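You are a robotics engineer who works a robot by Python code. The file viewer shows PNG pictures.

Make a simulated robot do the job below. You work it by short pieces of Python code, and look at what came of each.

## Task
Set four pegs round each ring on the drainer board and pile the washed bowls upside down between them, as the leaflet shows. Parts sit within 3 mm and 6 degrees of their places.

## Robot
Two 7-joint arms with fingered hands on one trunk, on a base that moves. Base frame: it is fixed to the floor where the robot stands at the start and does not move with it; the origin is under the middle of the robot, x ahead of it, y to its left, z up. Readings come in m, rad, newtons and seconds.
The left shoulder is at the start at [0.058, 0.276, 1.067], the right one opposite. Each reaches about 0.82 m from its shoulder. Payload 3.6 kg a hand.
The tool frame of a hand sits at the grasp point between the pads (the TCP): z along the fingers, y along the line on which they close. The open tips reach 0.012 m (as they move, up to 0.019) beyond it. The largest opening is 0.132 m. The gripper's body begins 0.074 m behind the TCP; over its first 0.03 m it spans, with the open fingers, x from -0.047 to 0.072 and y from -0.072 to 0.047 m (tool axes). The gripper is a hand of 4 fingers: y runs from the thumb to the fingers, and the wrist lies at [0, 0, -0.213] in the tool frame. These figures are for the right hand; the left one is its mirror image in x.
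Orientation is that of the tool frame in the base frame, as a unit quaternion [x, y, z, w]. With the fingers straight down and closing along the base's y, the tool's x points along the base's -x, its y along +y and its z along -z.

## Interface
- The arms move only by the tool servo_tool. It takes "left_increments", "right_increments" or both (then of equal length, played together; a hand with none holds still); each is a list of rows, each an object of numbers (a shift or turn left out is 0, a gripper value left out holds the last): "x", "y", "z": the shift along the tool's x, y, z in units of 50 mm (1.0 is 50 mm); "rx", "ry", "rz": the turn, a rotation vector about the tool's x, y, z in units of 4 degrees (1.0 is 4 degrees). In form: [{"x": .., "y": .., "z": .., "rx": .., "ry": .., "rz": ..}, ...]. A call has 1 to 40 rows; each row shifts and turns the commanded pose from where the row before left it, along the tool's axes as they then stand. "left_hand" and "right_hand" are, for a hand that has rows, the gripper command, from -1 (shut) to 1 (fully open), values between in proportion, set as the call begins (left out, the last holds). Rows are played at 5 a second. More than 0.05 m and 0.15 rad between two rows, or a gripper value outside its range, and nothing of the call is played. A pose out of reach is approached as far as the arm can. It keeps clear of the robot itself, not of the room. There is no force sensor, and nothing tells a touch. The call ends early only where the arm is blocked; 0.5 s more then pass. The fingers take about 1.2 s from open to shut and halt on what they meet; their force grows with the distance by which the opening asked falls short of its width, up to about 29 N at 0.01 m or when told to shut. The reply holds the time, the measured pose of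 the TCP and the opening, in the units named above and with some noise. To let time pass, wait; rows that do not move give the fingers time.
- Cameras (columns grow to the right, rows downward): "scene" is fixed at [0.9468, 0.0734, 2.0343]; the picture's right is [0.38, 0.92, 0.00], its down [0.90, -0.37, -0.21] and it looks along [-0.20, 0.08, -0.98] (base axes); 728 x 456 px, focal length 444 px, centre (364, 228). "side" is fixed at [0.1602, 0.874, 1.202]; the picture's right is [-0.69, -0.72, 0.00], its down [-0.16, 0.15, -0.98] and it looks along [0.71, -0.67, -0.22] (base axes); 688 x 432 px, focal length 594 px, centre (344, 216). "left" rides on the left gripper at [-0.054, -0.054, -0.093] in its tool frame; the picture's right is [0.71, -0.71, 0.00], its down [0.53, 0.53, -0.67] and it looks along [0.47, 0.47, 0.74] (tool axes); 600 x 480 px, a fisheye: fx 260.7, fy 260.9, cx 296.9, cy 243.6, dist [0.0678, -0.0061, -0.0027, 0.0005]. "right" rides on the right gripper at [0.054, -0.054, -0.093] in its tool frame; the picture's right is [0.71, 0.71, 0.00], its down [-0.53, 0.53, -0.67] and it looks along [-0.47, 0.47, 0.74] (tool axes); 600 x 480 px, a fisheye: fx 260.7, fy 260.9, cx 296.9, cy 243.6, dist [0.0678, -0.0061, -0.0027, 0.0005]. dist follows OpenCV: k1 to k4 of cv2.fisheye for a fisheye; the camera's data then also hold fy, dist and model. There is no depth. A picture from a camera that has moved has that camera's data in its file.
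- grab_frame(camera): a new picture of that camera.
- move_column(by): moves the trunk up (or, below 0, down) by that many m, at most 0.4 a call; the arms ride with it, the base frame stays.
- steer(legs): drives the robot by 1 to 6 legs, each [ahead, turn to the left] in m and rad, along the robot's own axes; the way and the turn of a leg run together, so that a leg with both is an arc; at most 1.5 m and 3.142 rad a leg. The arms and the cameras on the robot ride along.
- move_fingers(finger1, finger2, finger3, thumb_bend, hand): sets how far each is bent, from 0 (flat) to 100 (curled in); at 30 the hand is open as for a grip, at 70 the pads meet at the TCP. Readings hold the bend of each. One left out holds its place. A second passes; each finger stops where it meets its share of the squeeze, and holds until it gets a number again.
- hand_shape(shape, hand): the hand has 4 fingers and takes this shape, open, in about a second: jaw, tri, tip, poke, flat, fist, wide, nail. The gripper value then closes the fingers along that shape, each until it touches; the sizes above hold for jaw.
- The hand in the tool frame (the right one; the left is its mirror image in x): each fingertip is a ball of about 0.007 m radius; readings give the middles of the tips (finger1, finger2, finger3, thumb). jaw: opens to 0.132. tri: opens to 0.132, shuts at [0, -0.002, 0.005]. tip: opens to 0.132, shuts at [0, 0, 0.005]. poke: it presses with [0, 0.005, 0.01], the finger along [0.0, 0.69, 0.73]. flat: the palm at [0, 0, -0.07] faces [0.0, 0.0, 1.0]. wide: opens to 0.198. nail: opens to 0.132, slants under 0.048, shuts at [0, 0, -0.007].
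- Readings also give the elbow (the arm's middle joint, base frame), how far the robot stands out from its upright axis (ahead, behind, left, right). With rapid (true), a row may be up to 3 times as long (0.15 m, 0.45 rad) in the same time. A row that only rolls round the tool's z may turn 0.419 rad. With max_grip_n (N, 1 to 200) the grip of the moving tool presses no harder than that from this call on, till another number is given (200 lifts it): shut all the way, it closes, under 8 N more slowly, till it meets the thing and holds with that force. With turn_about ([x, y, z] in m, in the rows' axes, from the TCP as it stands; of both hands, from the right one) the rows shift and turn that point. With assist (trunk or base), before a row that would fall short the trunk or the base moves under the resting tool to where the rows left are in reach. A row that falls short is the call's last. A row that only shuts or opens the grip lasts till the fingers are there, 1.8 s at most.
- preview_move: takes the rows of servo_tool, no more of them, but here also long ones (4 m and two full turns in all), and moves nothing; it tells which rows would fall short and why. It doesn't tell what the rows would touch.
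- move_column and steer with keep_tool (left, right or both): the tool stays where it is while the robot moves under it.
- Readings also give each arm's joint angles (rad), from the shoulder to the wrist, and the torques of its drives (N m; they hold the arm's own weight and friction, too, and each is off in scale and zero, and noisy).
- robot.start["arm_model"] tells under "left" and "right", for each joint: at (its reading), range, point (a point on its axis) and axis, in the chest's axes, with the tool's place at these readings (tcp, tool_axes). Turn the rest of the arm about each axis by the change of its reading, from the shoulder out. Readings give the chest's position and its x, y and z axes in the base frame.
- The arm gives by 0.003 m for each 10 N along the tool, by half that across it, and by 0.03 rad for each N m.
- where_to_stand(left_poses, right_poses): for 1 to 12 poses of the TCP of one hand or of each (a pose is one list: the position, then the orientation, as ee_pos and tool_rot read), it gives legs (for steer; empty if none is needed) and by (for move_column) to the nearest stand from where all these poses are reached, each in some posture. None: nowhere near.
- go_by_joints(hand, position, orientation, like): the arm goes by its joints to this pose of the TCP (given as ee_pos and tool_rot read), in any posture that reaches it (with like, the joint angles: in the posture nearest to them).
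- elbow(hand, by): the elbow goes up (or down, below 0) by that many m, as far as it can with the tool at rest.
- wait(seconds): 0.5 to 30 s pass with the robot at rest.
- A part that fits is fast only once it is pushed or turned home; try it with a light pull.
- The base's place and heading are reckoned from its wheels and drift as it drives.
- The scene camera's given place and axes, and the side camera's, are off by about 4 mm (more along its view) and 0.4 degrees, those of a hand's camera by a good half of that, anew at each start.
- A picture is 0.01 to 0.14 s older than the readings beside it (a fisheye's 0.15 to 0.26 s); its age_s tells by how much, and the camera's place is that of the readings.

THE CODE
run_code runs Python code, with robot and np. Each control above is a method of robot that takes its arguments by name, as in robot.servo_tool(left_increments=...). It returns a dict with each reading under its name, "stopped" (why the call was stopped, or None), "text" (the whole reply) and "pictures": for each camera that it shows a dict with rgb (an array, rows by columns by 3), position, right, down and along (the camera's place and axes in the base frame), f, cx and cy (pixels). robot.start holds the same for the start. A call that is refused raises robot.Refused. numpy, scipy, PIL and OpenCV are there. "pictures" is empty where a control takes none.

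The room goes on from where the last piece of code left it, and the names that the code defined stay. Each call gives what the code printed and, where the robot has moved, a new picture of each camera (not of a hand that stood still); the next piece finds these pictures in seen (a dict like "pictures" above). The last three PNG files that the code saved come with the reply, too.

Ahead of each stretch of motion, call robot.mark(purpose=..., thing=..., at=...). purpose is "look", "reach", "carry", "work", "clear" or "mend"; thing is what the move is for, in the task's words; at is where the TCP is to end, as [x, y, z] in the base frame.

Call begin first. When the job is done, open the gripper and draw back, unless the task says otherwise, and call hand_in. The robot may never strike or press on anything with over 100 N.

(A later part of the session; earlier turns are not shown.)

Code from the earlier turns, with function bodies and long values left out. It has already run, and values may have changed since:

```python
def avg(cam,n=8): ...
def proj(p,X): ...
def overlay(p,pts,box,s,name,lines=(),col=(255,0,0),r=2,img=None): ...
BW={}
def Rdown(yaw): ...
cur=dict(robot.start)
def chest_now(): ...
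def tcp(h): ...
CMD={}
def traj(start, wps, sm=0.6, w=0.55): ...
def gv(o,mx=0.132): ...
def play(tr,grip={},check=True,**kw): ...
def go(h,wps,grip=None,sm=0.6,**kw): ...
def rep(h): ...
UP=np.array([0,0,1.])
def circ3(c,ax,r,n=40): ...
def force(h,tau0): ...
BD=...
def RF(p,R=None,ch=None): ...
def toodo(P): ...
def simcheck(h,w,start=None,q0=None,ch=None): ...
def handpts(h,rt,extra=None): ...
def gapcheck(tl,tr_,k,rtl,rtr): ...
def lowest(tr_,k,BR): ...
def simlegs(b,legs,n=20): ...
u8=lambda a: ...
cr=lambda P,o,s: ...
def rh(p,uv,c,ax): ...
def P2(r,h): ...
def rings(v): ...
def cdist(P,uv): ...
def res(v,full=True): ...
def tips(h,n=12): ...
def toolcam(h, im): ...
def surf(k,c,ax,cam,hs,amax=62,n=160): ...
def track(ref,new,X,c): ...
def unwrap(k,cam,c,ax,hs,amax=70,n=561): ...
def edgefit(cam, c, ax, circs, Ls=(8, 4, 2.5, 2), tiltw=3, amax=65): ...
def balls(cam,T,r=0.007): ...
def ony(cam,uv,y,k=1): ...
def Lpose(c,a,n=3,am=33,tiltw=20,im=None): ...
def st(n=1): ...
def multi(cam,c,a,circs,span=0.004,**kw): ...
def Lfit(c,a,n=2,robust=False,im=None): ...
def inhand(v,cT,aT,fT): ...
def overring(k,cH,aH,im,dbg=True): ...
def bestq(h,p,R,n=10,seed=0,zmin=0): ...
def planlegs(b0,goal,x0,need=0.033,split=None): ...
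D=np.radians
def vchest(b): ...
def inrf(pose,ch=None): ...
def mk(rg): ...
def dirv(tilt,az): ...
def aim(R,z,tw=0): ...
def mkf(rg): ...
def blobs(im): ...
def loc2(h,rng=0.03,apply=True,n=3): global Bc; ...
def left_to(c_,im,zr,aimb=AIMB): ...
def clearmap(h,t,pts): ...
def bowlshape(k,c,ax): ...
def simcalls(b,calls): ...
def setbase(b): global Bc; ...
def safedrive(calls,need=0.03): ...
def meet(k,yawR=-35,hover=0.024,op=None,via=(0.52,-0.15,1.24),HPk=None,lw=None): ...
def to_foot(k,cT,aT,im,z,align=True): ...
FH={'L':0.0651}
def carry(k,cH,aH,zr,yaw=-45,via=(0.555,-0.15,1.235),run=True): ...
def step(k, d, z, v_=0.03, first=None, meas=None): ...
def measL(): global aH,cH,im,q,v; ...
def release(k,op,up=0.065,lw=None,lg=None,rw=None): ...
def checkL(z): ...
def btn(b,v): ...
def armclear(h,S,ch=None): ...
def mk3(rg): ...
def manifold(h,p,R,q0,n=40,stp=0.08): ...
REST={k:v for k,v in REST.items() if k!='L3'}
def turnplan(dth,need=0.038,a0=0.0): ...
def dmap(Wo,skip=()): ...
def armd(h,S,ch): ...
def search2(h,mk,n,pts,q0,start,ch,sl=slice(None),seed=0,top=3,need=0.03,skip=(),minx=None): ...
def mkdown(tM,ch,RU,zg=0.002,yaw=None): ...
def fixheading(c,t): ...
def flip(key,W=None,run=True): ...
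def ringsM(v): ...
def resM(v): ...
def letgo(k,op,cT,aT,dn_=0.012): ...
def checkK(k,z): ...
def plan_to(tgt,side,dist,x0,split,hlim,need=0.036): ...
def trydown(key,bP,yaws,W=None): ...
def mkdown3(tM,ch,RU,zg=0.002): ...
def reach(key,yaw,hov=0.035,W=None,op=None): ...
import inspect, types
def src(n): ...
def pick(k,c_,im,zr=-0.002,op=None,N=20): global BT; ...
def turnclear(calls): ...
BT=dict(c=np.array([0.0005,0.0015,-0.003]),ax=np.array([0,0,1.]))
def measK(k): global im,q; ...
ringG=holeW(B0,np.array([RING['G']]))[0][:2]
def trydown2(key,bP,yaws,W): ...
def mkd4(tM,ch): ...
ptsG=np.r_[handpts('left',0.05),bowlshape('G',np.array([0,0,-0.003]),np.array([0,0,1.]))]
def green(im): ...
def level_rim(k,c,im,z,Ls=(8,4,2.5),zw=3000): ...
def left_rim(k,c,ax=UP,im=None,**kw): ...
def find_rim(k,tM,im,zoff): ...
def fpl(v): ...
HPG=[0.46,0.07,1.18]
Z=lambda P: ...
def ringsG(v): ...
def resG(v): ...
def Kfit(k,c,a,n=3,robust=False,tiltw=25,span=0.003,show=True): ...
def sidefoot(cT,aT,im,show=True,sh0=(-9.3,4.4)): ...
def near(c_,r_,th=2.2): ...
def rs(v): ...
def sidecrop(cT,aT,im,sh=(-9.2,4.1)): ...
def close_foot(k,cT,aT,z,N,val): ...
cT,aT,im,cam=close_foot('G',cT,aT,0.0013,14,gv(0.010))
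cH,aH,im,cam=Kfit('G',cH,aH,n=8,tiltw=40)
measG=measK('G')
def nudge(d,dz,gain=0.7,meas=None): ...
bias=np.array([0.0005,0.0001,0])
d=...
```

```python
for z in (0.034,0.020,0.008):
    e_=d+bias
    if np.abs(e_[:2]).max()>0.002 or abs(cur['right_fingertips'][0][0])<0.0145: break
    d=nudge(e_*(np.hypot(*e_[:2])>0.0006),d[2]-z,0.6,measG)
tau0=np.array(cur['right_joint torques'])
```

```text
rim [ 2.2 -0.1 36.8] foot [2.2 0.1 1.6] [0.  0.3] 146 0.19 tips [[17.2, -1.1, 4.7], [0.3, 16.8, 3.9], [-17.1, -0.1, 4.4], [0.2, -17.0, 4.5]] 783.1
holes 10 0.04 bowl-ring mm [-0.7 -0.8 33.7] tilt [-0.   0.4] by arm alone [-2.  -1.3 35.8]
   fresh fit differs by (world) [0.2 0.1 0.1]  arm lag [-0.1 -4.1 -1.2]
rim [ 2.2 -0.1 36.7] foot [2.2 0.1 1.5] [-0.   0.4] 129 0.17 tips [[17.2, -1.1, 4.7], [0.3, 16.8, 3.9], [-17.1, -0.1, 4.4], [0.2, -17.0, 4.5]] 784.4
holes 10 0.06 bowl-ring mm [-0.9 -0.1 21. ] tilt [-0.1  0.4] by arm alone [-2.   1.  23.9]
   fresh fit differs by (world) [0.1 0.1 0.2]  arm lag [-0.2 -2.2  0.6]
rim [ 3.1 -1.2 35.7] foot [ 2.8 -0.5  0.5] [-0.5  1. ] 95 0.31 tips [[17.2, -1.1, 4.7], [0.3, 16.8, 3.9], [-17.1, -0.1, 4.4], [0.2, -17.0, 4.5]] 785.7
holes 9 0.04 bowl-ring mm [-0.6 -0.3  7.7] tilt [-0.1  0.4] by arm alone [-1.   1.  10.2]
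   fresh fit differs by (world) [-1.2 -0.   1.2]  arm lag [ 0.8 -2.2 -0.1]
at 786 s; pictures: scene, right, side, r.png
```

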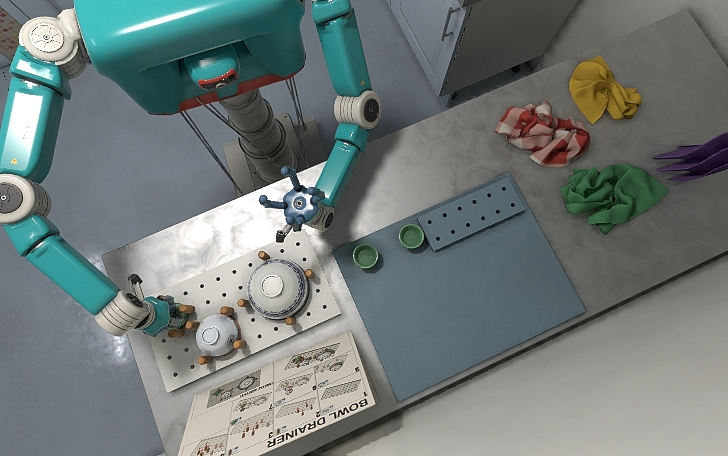

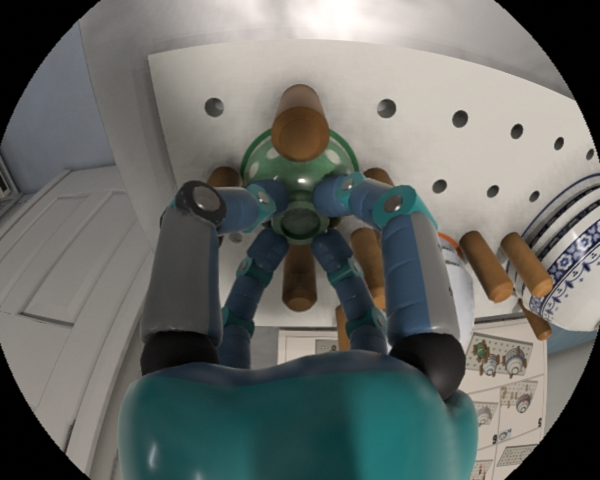

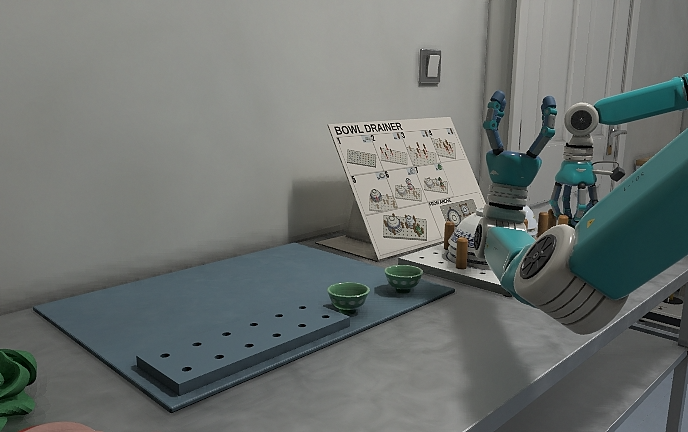

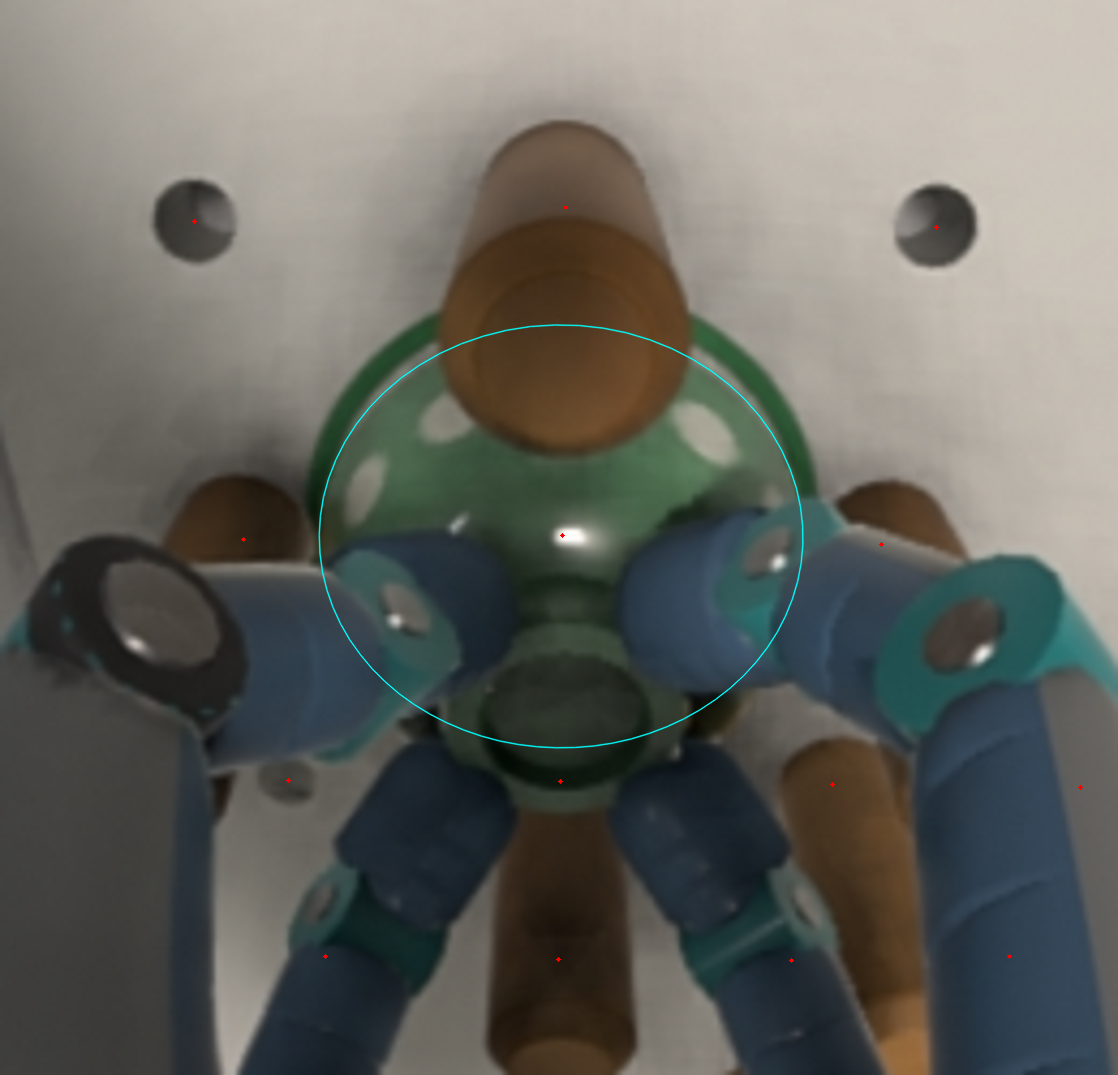

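```python
d=nudge(d*[0.5,1,1],d[2]+0.0003,0.6,measG); print(force('right',tau0).round(1))
```

```text
rim [ 2.4  0.1 36.2] foot [ 2.2 -0.   1. ] [-0.2 -0.1] 129 0.15 tips [[16.9, 0.1, 3.6], [0.3, 16.8, 3.9], [-17.1, -0.1, 4.4], [0.2, -17.0, 4.5]] 786.8
holes 9 0.08 bowl-ring mm [-0.5  1.   1.4] tilt [-0.3  0.4] by arm alone [-1.8  3.6  4.1]
   fresh fit differs by (world) [0.2 0.3 0.6]  arm lag [-0.2  0.2  1.8]
[0.3 0.1 5.2]
at 787 s; pictures: scene, right, side, r.png
```

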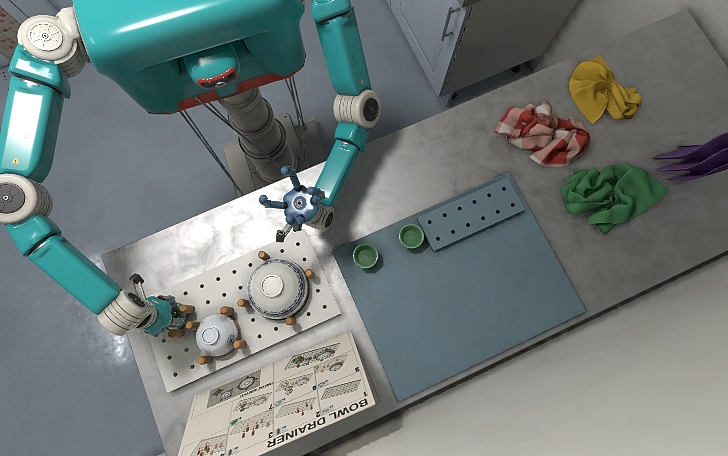

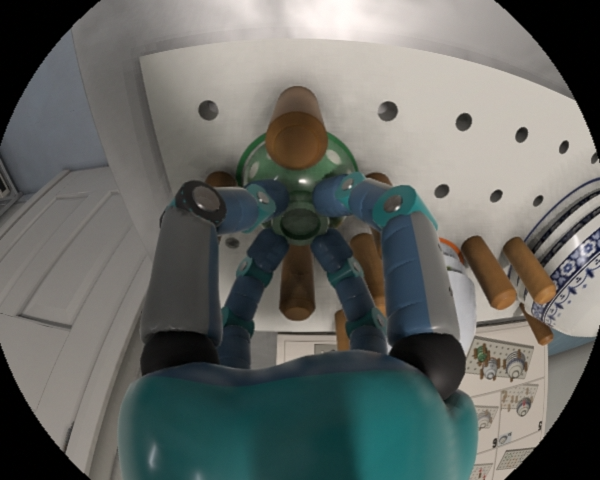

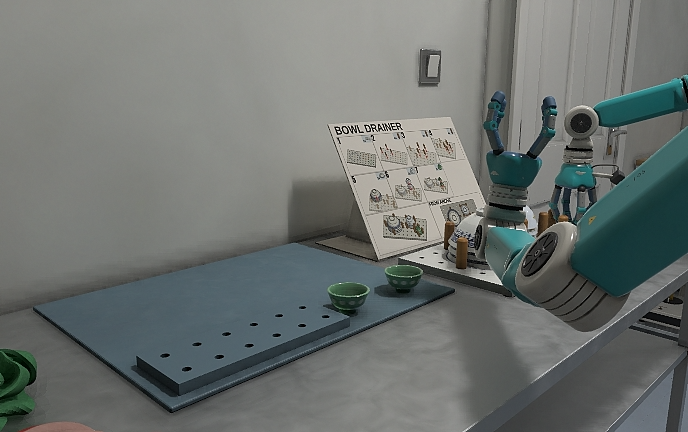

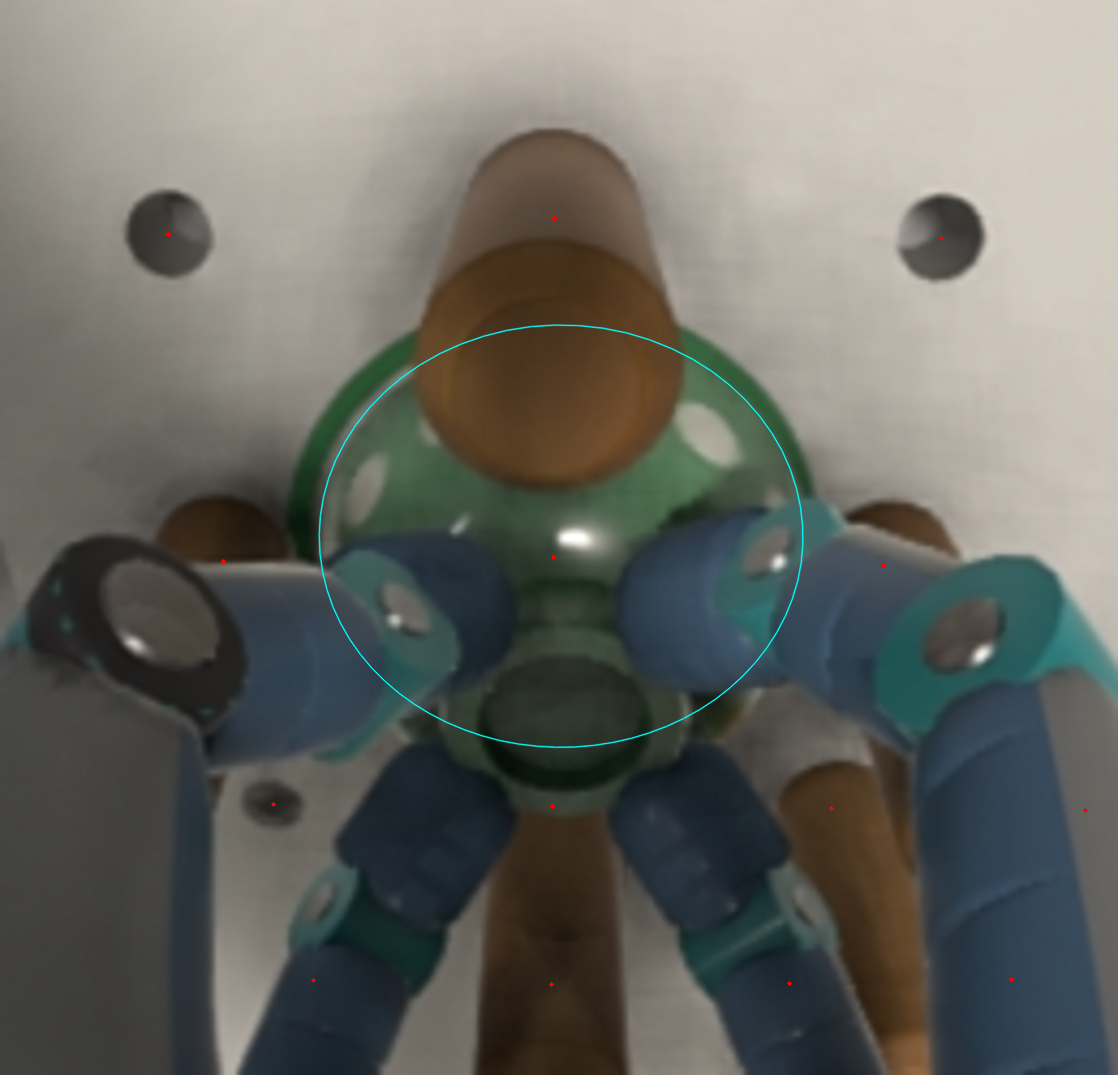

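```python
im2,b=loc2('right',rng=0.02)
REST['pileG']=np.r_[ringG,0.906,0.03]
ch=chest_now(); qL=np.array(cur['left_joint angles']); Rl0=inrf(CMD['left'])[1]
def mkd5(tM,ch):
    def mk(rg):
        az=rg.uniform(-110,30)
        R3=aim(Rl0,dirv(rg.uniform(110,150),az+rg.uniform(-25,10)),rg.uniform(-15,15)); p3=np.array([rg.uniform(0.44,0.58),rg.uniform(0.1,0.3),rg.uniform(1.16,1.25)])
        p2=np.array([rg.uniform(0.5,0.68),rg.uniform(0.15,0.4),rg.uniform(1.04,1.16)]); R2=aim(R3,dirv(rg.uniform(45,90),az+rg.uniform(-10,40)),rg.uniform(-20,20))
        Rw=RF([0,0,0],aim(R2,dirv(0,0),rg.uniform(-30,30)),ch)[1]
        return [(*RF(p3,R3,ch),0.25),(*RF(p2,R2,ch),0.25),(tM+[-0.01,0.0,0.08],Rw,0.25),(tM+[0,0,0.035],Rw,0.1),(tM+[0,0,0.002],Rw,0.1)]
    return mk
oG1=search2('left',mkd5(toodo(BW['G1'][:3]),ch),200,ptsG,qL,CMD['left'],ch,sl=slice(0,-7),skip=('G1',),need=0.03,top=5,minx=0.5); print(len(oG1))
```

```text
right holes 8 0.54 [ 0.6658 -0.0144  0.87    0.0167] was [ 0.6675 -0.0174  0.8674  0.0149] base [ 0.1786 -0.013  -0.0612]
base [ 0.1786 -0.013 ] -3.5 clearance 0.043
[0.5  0.11 0.08] arm 0.034 36 [[0.57, 0.21, 1.24], [0.56, 0.34, 1.13], [0.58, 0.19, 0.97], [0.59, 0.2, 0.93], [0.59, 0.2, 0.89]] [ 1.51  0.48 -1.88  0.84 -1.14  1.11  1.02] yaw 112
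[0.51 0.11 0.08] arm 0.034 36 [[0.46, 0.12, 1.21], [0.6, 0.28, 1.11], [0.58, 0.19, 0.97], [0.59, 0.2, 0.93], [0.59, 0.2, 0.89]] [ 1.55  0.46 -2.    0.84 -1.01  1.06  1.1 ] yaw 119
[0.51 0.12 0.08] arm 0.034 36 [[0.52, 0.13, 1.21], [0.56, 0.34, 1.1], [0.58, 0.19, 0.97], [0.59, 0.2, 0.93], [0.59, 0.2, 0.89]] [ 1.56  0.45 -2.03  0.84 -0.99  1.06  1.43] yaw 138
[0.39 0.13 0.08] arm 0.034 36 [[0.52, 0.14, 1.21], [0.5, 0.18, 1.06], [0.58, 0.19, 0.97], [0.59, 0.2, 0.93], [0.59, 0.2, 0.89]] [ 1.61  0.42 -2.17  0.84 -0.83  1.    0.9 ] yaw 110
[0.51 0.12 0.08] arm 0.034 36 [[0.49, 0.25, 1.24], [0.57, 0.24, 1.1], [0.58, 0.19, 0.97], [0.59, 0.2, 0.93], [0.59, 0.2, 0.89]] [ 1.54  0.47 -1.97  0.84 -1.05  1.08  1.02] yaw 113
186
at 787 s; pictures: none, as the robot has not moved
```

```python
wG1=oG1[4][4]
release('G',0.033,up=0.06)
q=checkK('G',0.0015)
```

```text
right tcp [ 0.7181 -0.3765  0.9661] err mm [ 0.3 -2.  -0.5] rot err deg [-0.25  0.03 -0.21] open 0.0326 t 789.8
placed: rim [-1.4  0.1  4.2] foot [-1.4  1.3 39.4] tilt [-0.  2.] 140 0.17 holes 10 0.04
at 790 s; pictures: scene, right, side, r.png
```

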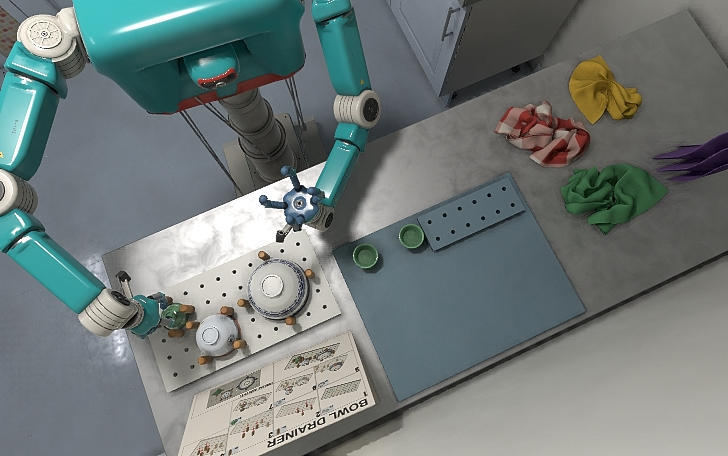

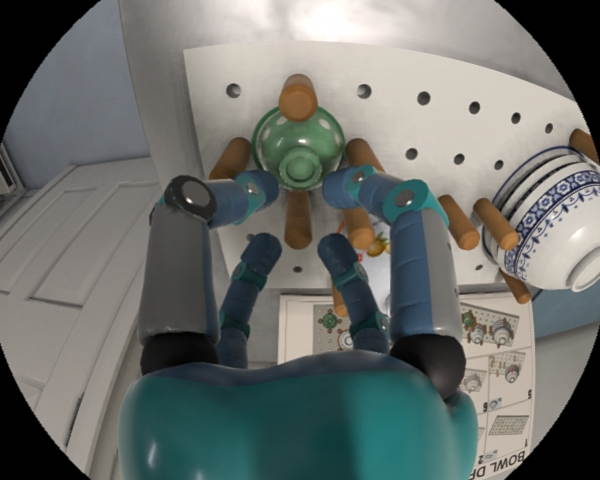

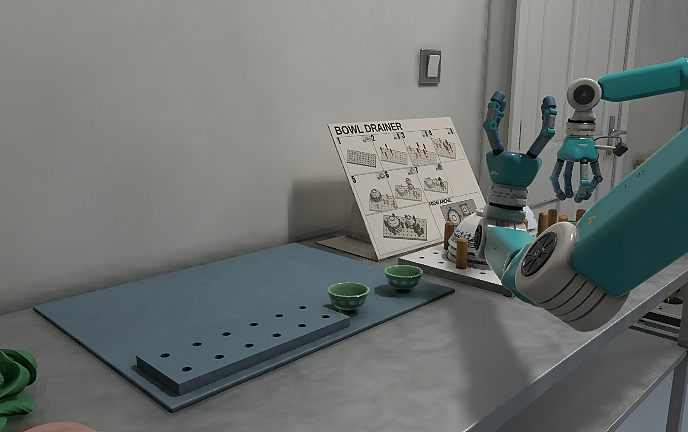

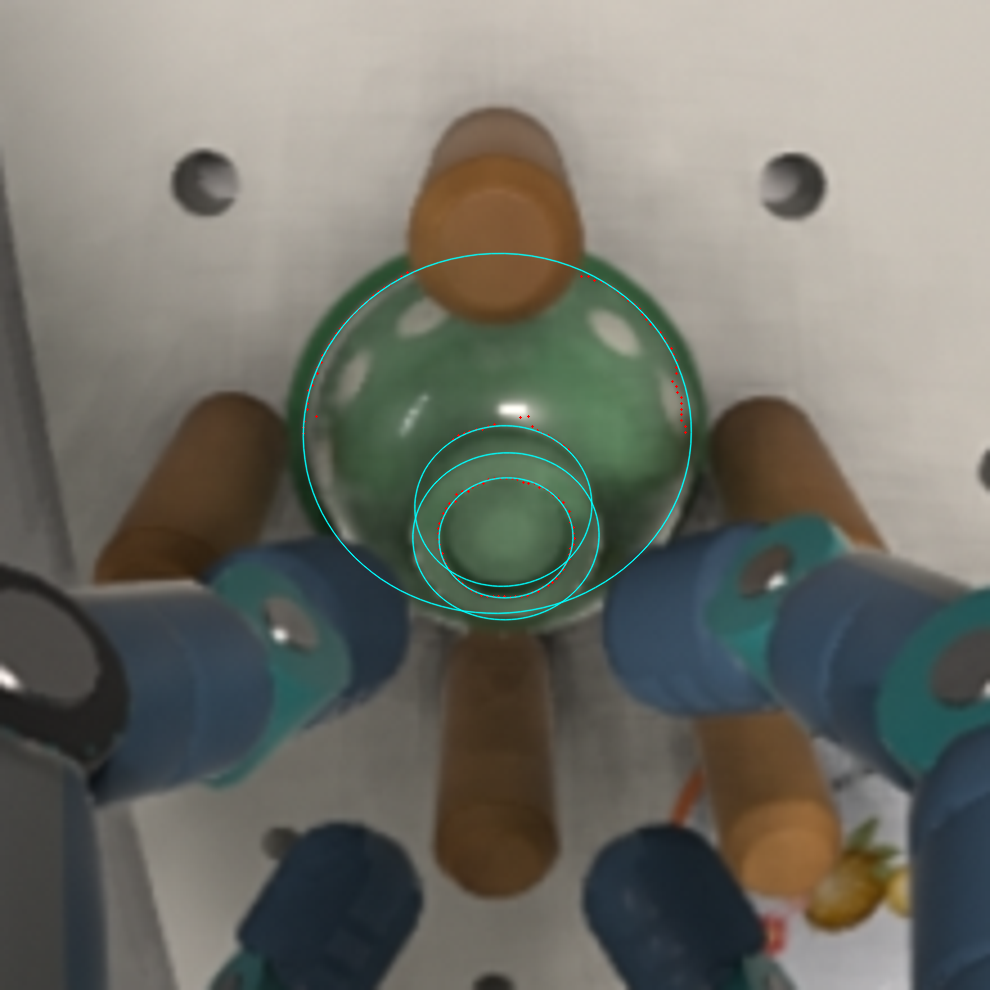

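```python
def reach2(key,w0,op):
    tM=toodo(BW[key][:3]); Rw=w0[-1][1]; w=w0[:2]+[(tM+[-0.01,0,0.08],Rw,0.25),(tM+[0,0,0.035],Rw,0.1)]
    S1=simcheck('left',w+[(tM,None,0.1)]); t=traj(CMD['left'],w,0.8); da=armd('left',S1,chest_now()); dh=dmap(np.concatenate([p+handpts('left',0.049)@R.T for p,R in t[:-4]])).min()
    print('rows',len(t),'arm %.3f hand %.3f'%(da,dh)); assert da>0.03 and dh>0.025 and S1[:,7].max()<1e-3
    robot.mark(purpose='reach',thing='green bowl',at=[float(x) for x in tM])
    go('left',w,grip=op,sm=0.8); print(cur['left_joint angles'])
    im=avg('left',3); c_,e=find_rim('G',tM,im,-0.001); print('map error',((c_-tM)*1e3).round(1))
    overlay(im,e,(150,50,450,330),3,'r.png',r=1,lines=[proj(im,circ3(c_,UP,BD['G']['R'],100))]); return im,c_,tM
im,c_,tM=reach2('G1',wG1,None)
```

```text
left margin 0.52 step 0.12 err 0.000 [ 1.54  0.47 -1.97  0.84 -1.06  1.08  1.02] elbow min z 1.00
rows 34 arm 0.034 hand 0.066
left tcp [0.767  0.1362 0.9246] err mm [-2.  -0.4 -1.8] rot err deg [-0.3  -0.04  0.18] open 0.0816 t 796.7
[1.618, 0.532, -1.958, 0.948, -1.047, 1.107, 1.061]
rim [0.7697 0.1332 0.89  ] in tool [ 3.6 -1.3 34.6] 99 0.29
map error [ 0.7 -3.4 -1.4]
at 797 s; pictures: scene, left, side, r.png
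```

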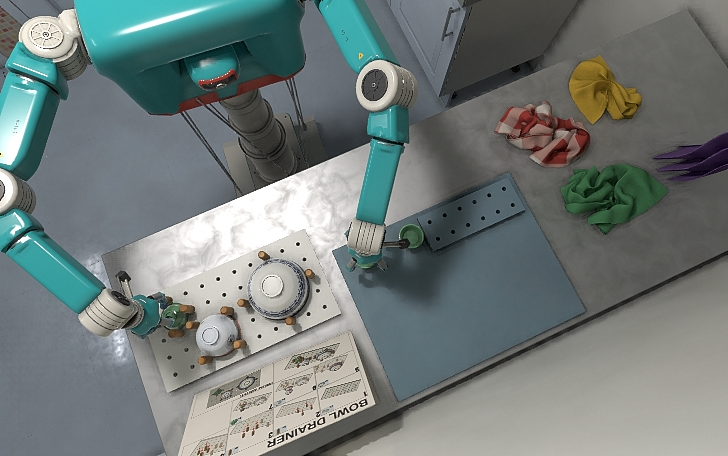

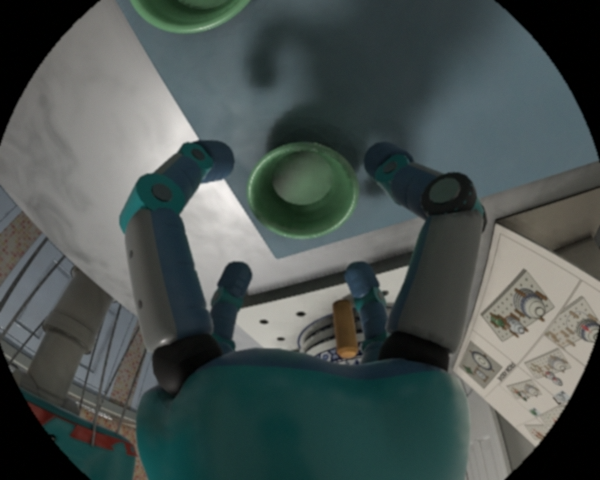

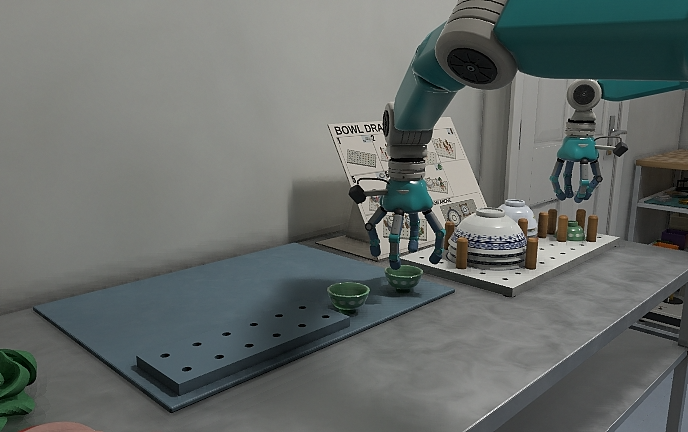

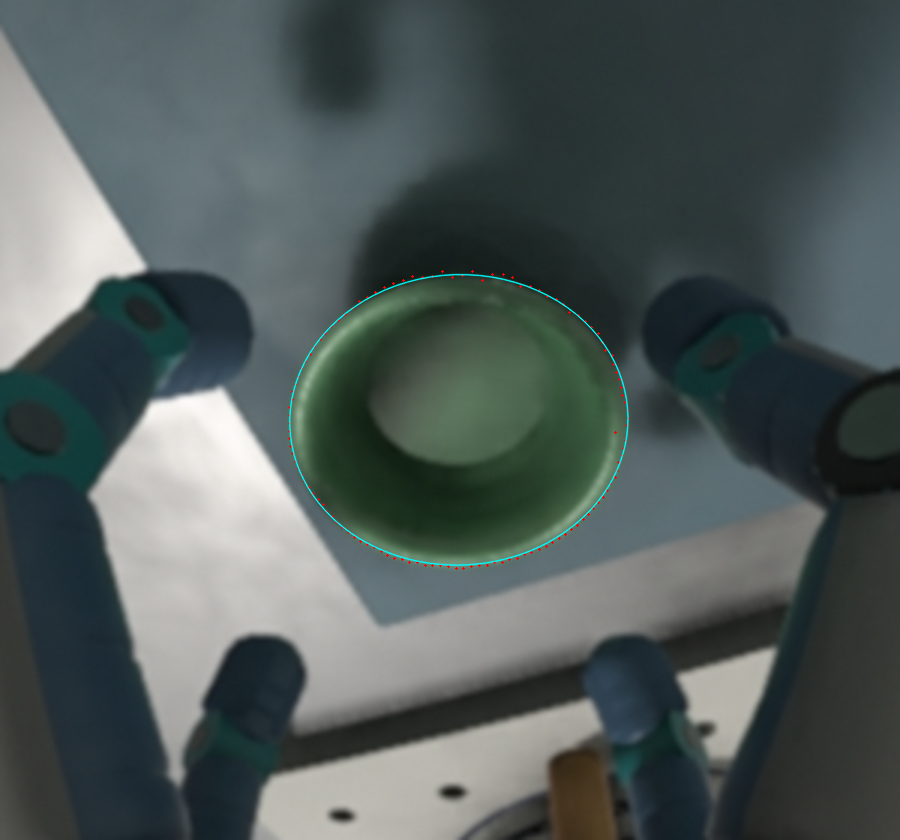

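```python
pick('G',c_,im,N=11,op=0.079)
RlG=Rl0.copy()
def flipmeet(key,w0,run=True):
    global BT
    p0,R0=CMD['left']; BT=dict(c=BT['c']-[0.0012,0.001,0.0003],ax=np.array([0,0,1.])) if run else BT
    lw=[(p0+[0,0,0.045],R0,0.12),(p0+[-0.01,0,0.075],R0,0.2),w0[1],w0[0],(*RF(HPG,RlG),0.12)]
    tl=traj(CMD['left'],lw,0.8); S1=simcheck('left',lw); da=armd('left',S1,chest_now()); dh=dmap(np.concatenate([p+ptsG@R.T for p,R in tl[5:]]),skip=(key,)).min()
    pl,Rl=lw[-1][:2]; ax=Rl[:,2]; f=pl+Rl@BT['c']+ax*(FH['G']); Rr=aim(Rdown(D(-57)),-ax); hv_=0.024
    pr0,Rr0=CMD['right']; w=[(pr0+[0,0,0.04],Rr0,0.12),(RF((0.50,-0.15,1.235))[0],Rr,0.2),(f+ax*(hv_+0.022)+RF([0,-0.02,0])[0]-RF([0,0,0])[0],Rr,0.2),(f+ax*hv_,Rr,0.06)]
    simcheck('right',w); tr=traj(CMD['right'],w); wait_=max(0,len(tl)+9-len(tr)); tr=[CMD['right']]*wait_+tr
    gp=gapcheck(tl,tr,'G',0.04,0.03); print('rows',len(tl),len(tr),'arm %.3f hand %.3f'%(da,dh),gp[-22:]); assert da>0.03 and dh>0.025 and S1[:,7].max()<1e-3 and gp.min()>0.025
    if run:
        robot.mark(purpose='carry',thing='green bowl, turned over and passed to the right hand',at=[float(x) for x in pl])
        play({'left':tl,'right':tr},{'right':gv(0.041)}); REST.pop(key,None); rep('left'); rep('right')
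        pl,Rl=tcp('left'); pr,Rr=tcp('right'); c=Rr.T@(pl+Rl@BT['c']-pr); a=Rr.T@Rl[:,2]; print((c*1e3).round(1),a,(np.array(cur['left_fingertips'])*1e3).round(1).tolist())
        return Kfit('G',c,a,n=5,robust=True,tiltw=40)
flipmeet('G1',wG1,run=False)
```

```text
left tcp [0.7703 0.1362 0.8907] err mm [-2.6  0.3  1.4] rot err deg [-0.29 -0.06  0.22] open 0.0774 t 798.3
rim [0.7702 0.132  0.8898] in tool [3.8 1.7 1. ] 89 0.44
left tcp [0.7702 0.1362 0.8906] err mm [-2.7  0.2  1.2] rot err deg [-0.32 -0.07  0.22] open 0.0542 t 800.3
[[-33.2, -0.1, 5.9], [-0.7, 33.3, 4.7], [32.7, 0.0, 5.0], [0.8, -32.8, 6.1]]
rim [0.77   0.1332 0.893 ] in tool [ 2.6  1.4 -2.4] axis deg [ 0.3 -0.2] R 0.0321 85 0.3
left tcp [0.7703 0.1357 0.906 ] err mm [-2.6 -0.2  2.7] rot err deg [-0.35  0.03  0.2 ] open 0.0542 t 801.8
rim [0.7696 0.1321 0.9079] in tool [ 3.1  2.1 -1.8] axis deg [ 0.3 -0.1] R 0.0321 82 0.37
[[-33.2, -0.1, 5.9], [-0.7, 33.3, 4.7], [32.7, 0.0, 5.0], [0.8, -32.8, 6.1]]
left margin 0.56 step 0.12 err 0.000 [ 0.69  0.19 -0.74  1.2   0.47  1.45 -0.54] elbow min z 0.99
right margin 0.36 step 0.10 err 0.000 [ 2.04  0.34 -1.33  1.    2.06 -1.59  0.49] elbow min z 1.24
rows 34 43 arm 0.045 hand 0.093 [0.501 0.495 0.48  0.458 0.433 0.401 0.356 0.313 0.267 0.225 0.193 0.165 0.141 0.111 0.084 0.062 0.044 0.04  0.036 0.033 0.028 0.027]
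at 802 s; pictures: scene, left, side, r.png
```

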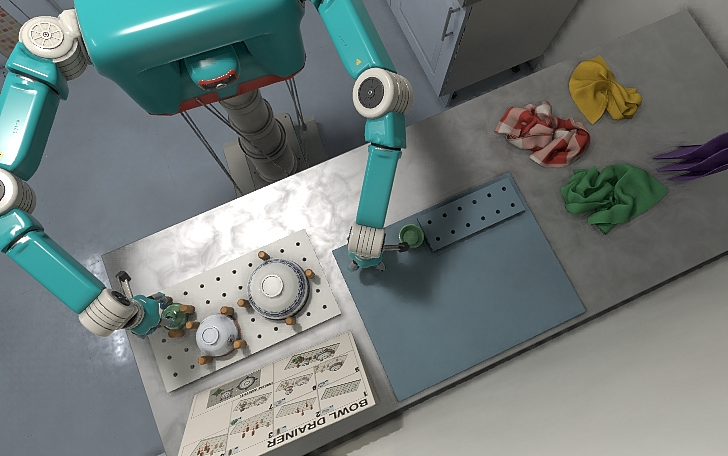

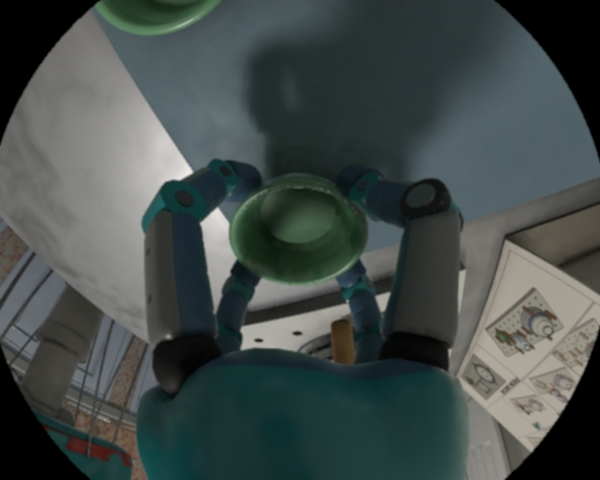

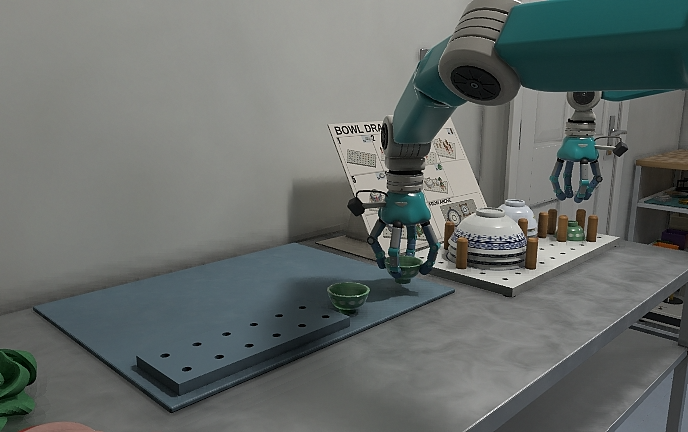

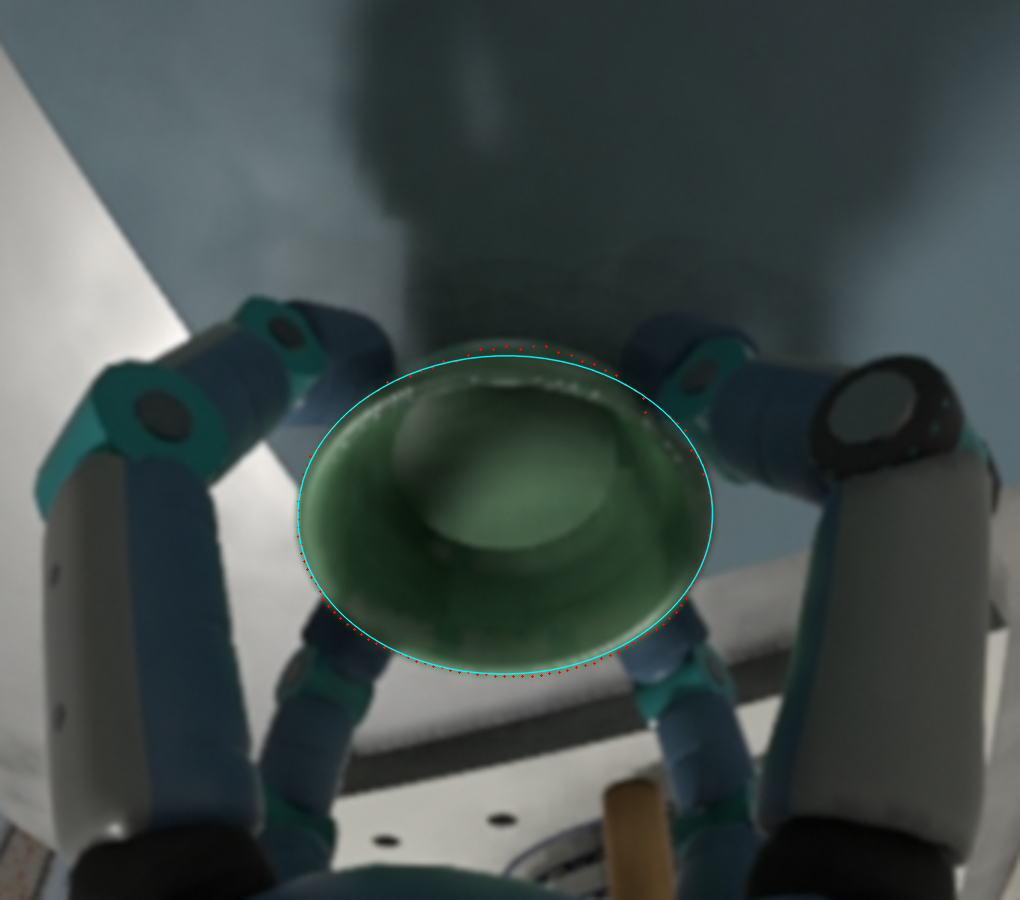

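```python
s_=inspect.getsource(flipmeet).replace('len(tl)+9-len(tr)','min(40,len(tl)+9)-len(tr)'); exec(s_)
cT,aT,im,cam=flipmeet('G1',wG1)
```

```text
left margin 0.56 step 0.12 err 0.000 [ 0.69  0.19 -0.74  1.2   0.47  1.45 -0.54] elbow min z 0.99
right margin 0.36 step 0.10 err 0.000 [ 2.04  0.35 -1.33  1.01  2.06 -1.59  0.48] elbow min z 1.24
rows 34 40 arm 0.045 hand 0.093 [0.497 0.498 0.5   0.5   0.488 0.46  0.42  0.375 0.328 0.283 0.243 0.2   0.158 0.117 0.085 0.062 0.043 0.039 0.035 0.033 0.029 0.028]
left tcp [0.6312 0.0216 1.1803] err mm [-2.1 -0.2  0.3] rot err deg [0.21 0.21 0.23] open 0.0542 t 810.3
right tcp [0.6317 0.0114 1.237 ] err mm [-0.4 -2.6  0.5] rot err deg [ 0.08 -0.07 -0.16] open 0.0403 t 810.3
[ 2.9 -0.3 59.7] [-0.0053  0.0038 -1.    ] [[-33.2, -0.1, 5.9], [-0.7, 33.3, 4.7], [32.7, 0.0, 5.0], [-1.0, -31.7, 5.0]]
rim [ 1.1 -1.8 59.7] foot [ 0.9 -1.8 24.5] [-0.4 -0.1] 156 0.15 tips [[27.1, 0.6, 5.3], [-0.5, 27.7, 5.3], [-27.4, 0.5, 5.8], [-1.0, -26.7, 5.3]] 810.3
at 810 s; pictures: scene, right, left, side, r.png
```

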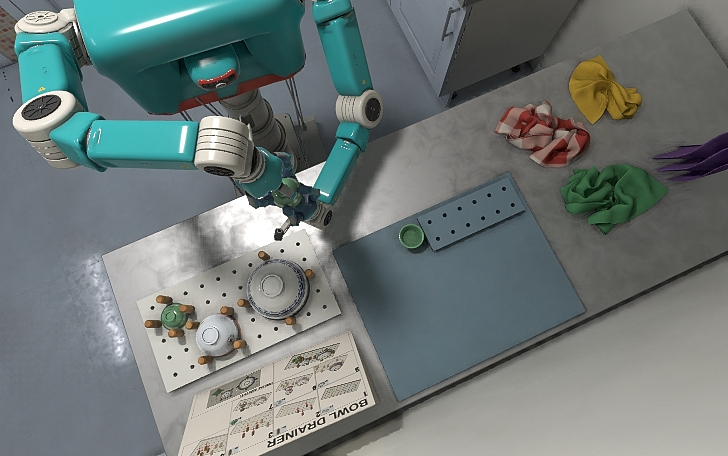

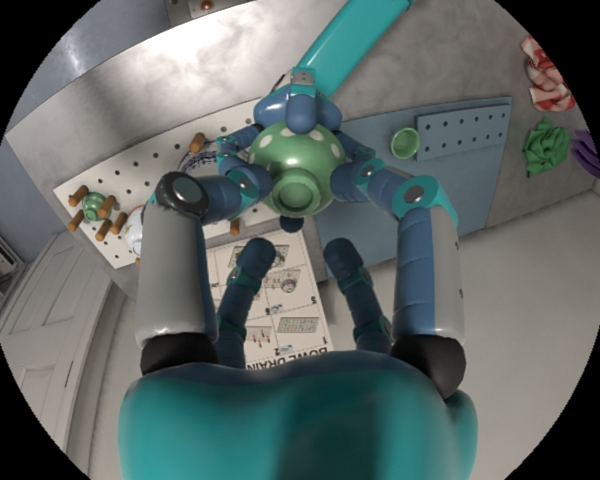

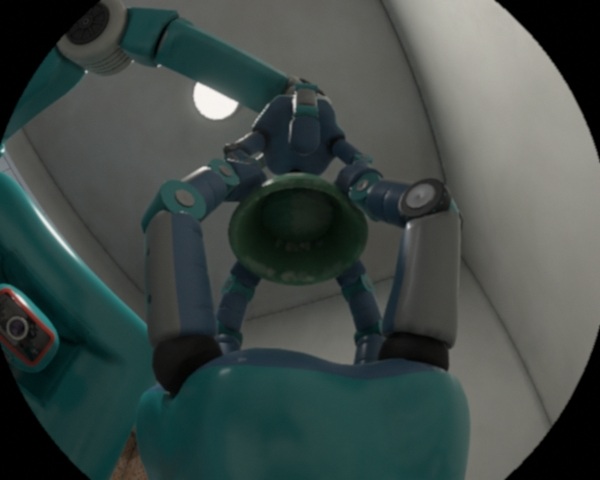

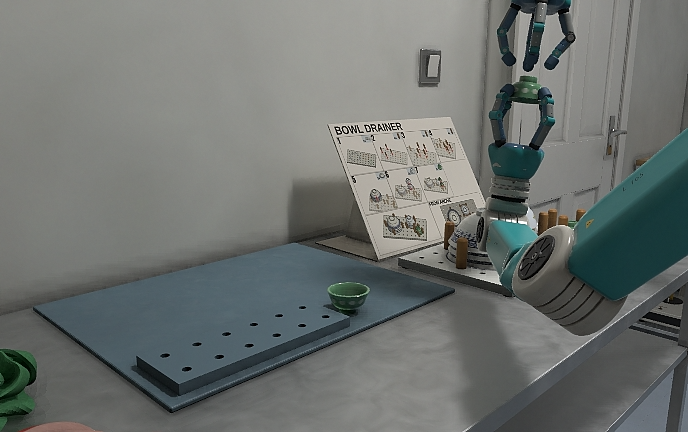

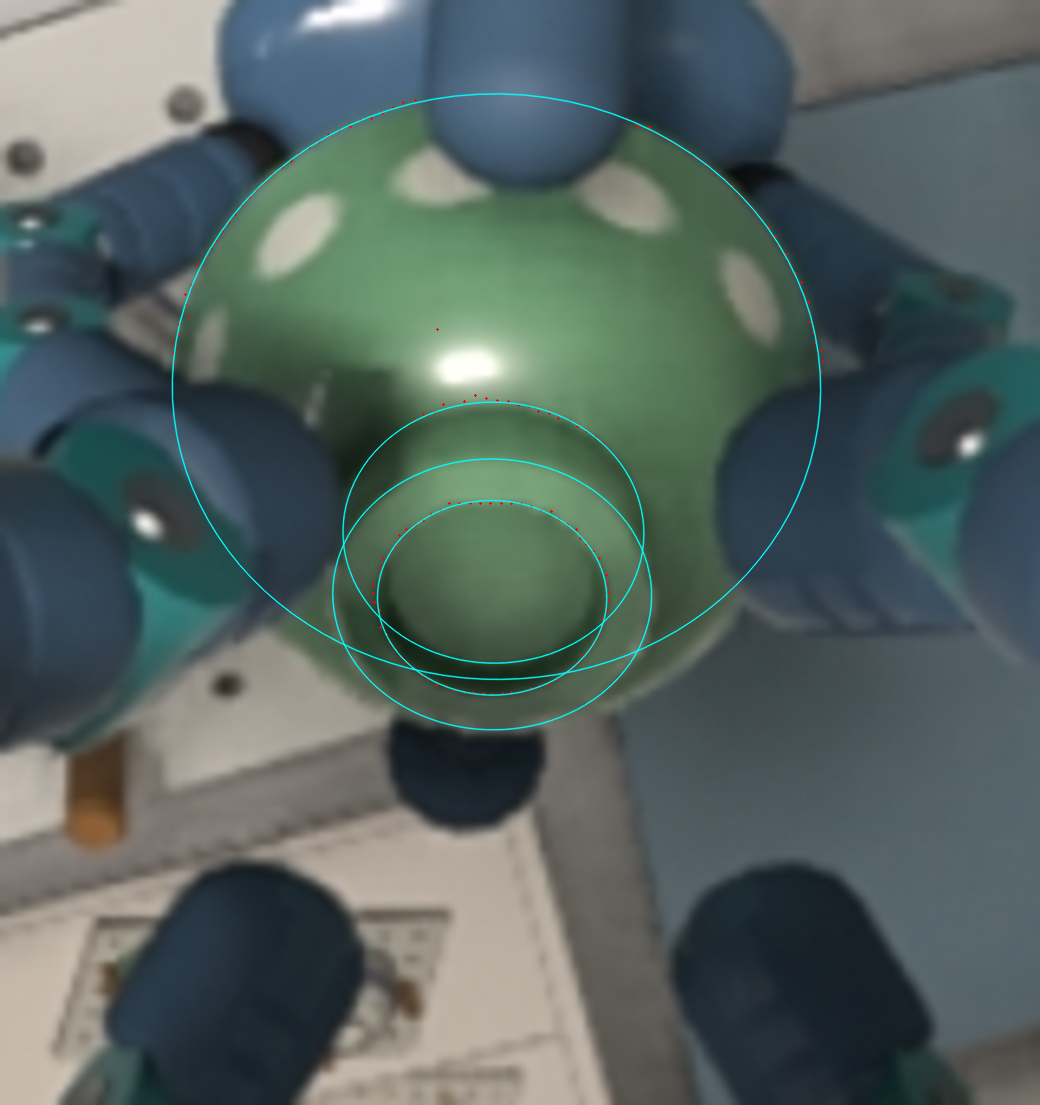

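```python
def takefoot(cT,aT,im):
    robot.mark(purpose='reach',thing='green bowl, by its foot',at=[float(x) for x in CMD['right'][0]+CMD['right'][1][:,2]*0.023])
    p,R,cw,aw=to_foot('G',cT,aT,im,0.002,align=False)
    go('right',[(p,R,0.04)],grip=gv(0.035),check=False)
    pr,Rr=tcp('right'); cT,aT,im,cam=Kfit('G',Rr.T@(cw-pr),Rr.T@aw,n=5,robust=True,tiltw=40); ft=cT+aT*FH['G']
    assert np.hypot(ft[0]-0.0015,ft[1])<0.004 and -0.001<ft[2]<0.005
    o=close_foot('G',cT,aT,0.0011,14,gv(0.010)); sidecrop(*o[:3],sh=(-8.5,4.1)); return o
cT,aT,im,cam=takefoot(cT,aT,im)
```

```text
right tcp [0.6314 0.0157 1.2141] err mm [ 0.1 -0.7 -0. ] rot err deg [ 0.1   0.04 -0.07] open 0.0349 t 812.2
rim [ 2.1  0.1 36.7] foot [ 1.9 -0.   1.5] [-0.3 -0.2] 147 0.2 tips [[24.1, 0.4, 5.1], [0.3, 23.4, 4.9], [-24.3, 0.3, 5.4], [0.1, -25.0, 4.8]] 812.2
right tcp [0.6315 0.0158 1.2136] err mm [ 0.1 -0.7 -0. ] rot err deg [ 0.08  0.01 -0.16] open 0.0246 t 814.7
rim [ 2.2 -0.1 35.5] foot [ 2.1 -0.2  0.3] [-0.3 -0.1] 141 0.14 tips [[17.4, 0.4, 3.4], [-0.9, 17.2, 5.3], [-18.5, 0.0, 5.6], [0.2, -16.7, 4.1]] 814.7
at 815 s; pictures: scene, right, side, r.png, s.png
```

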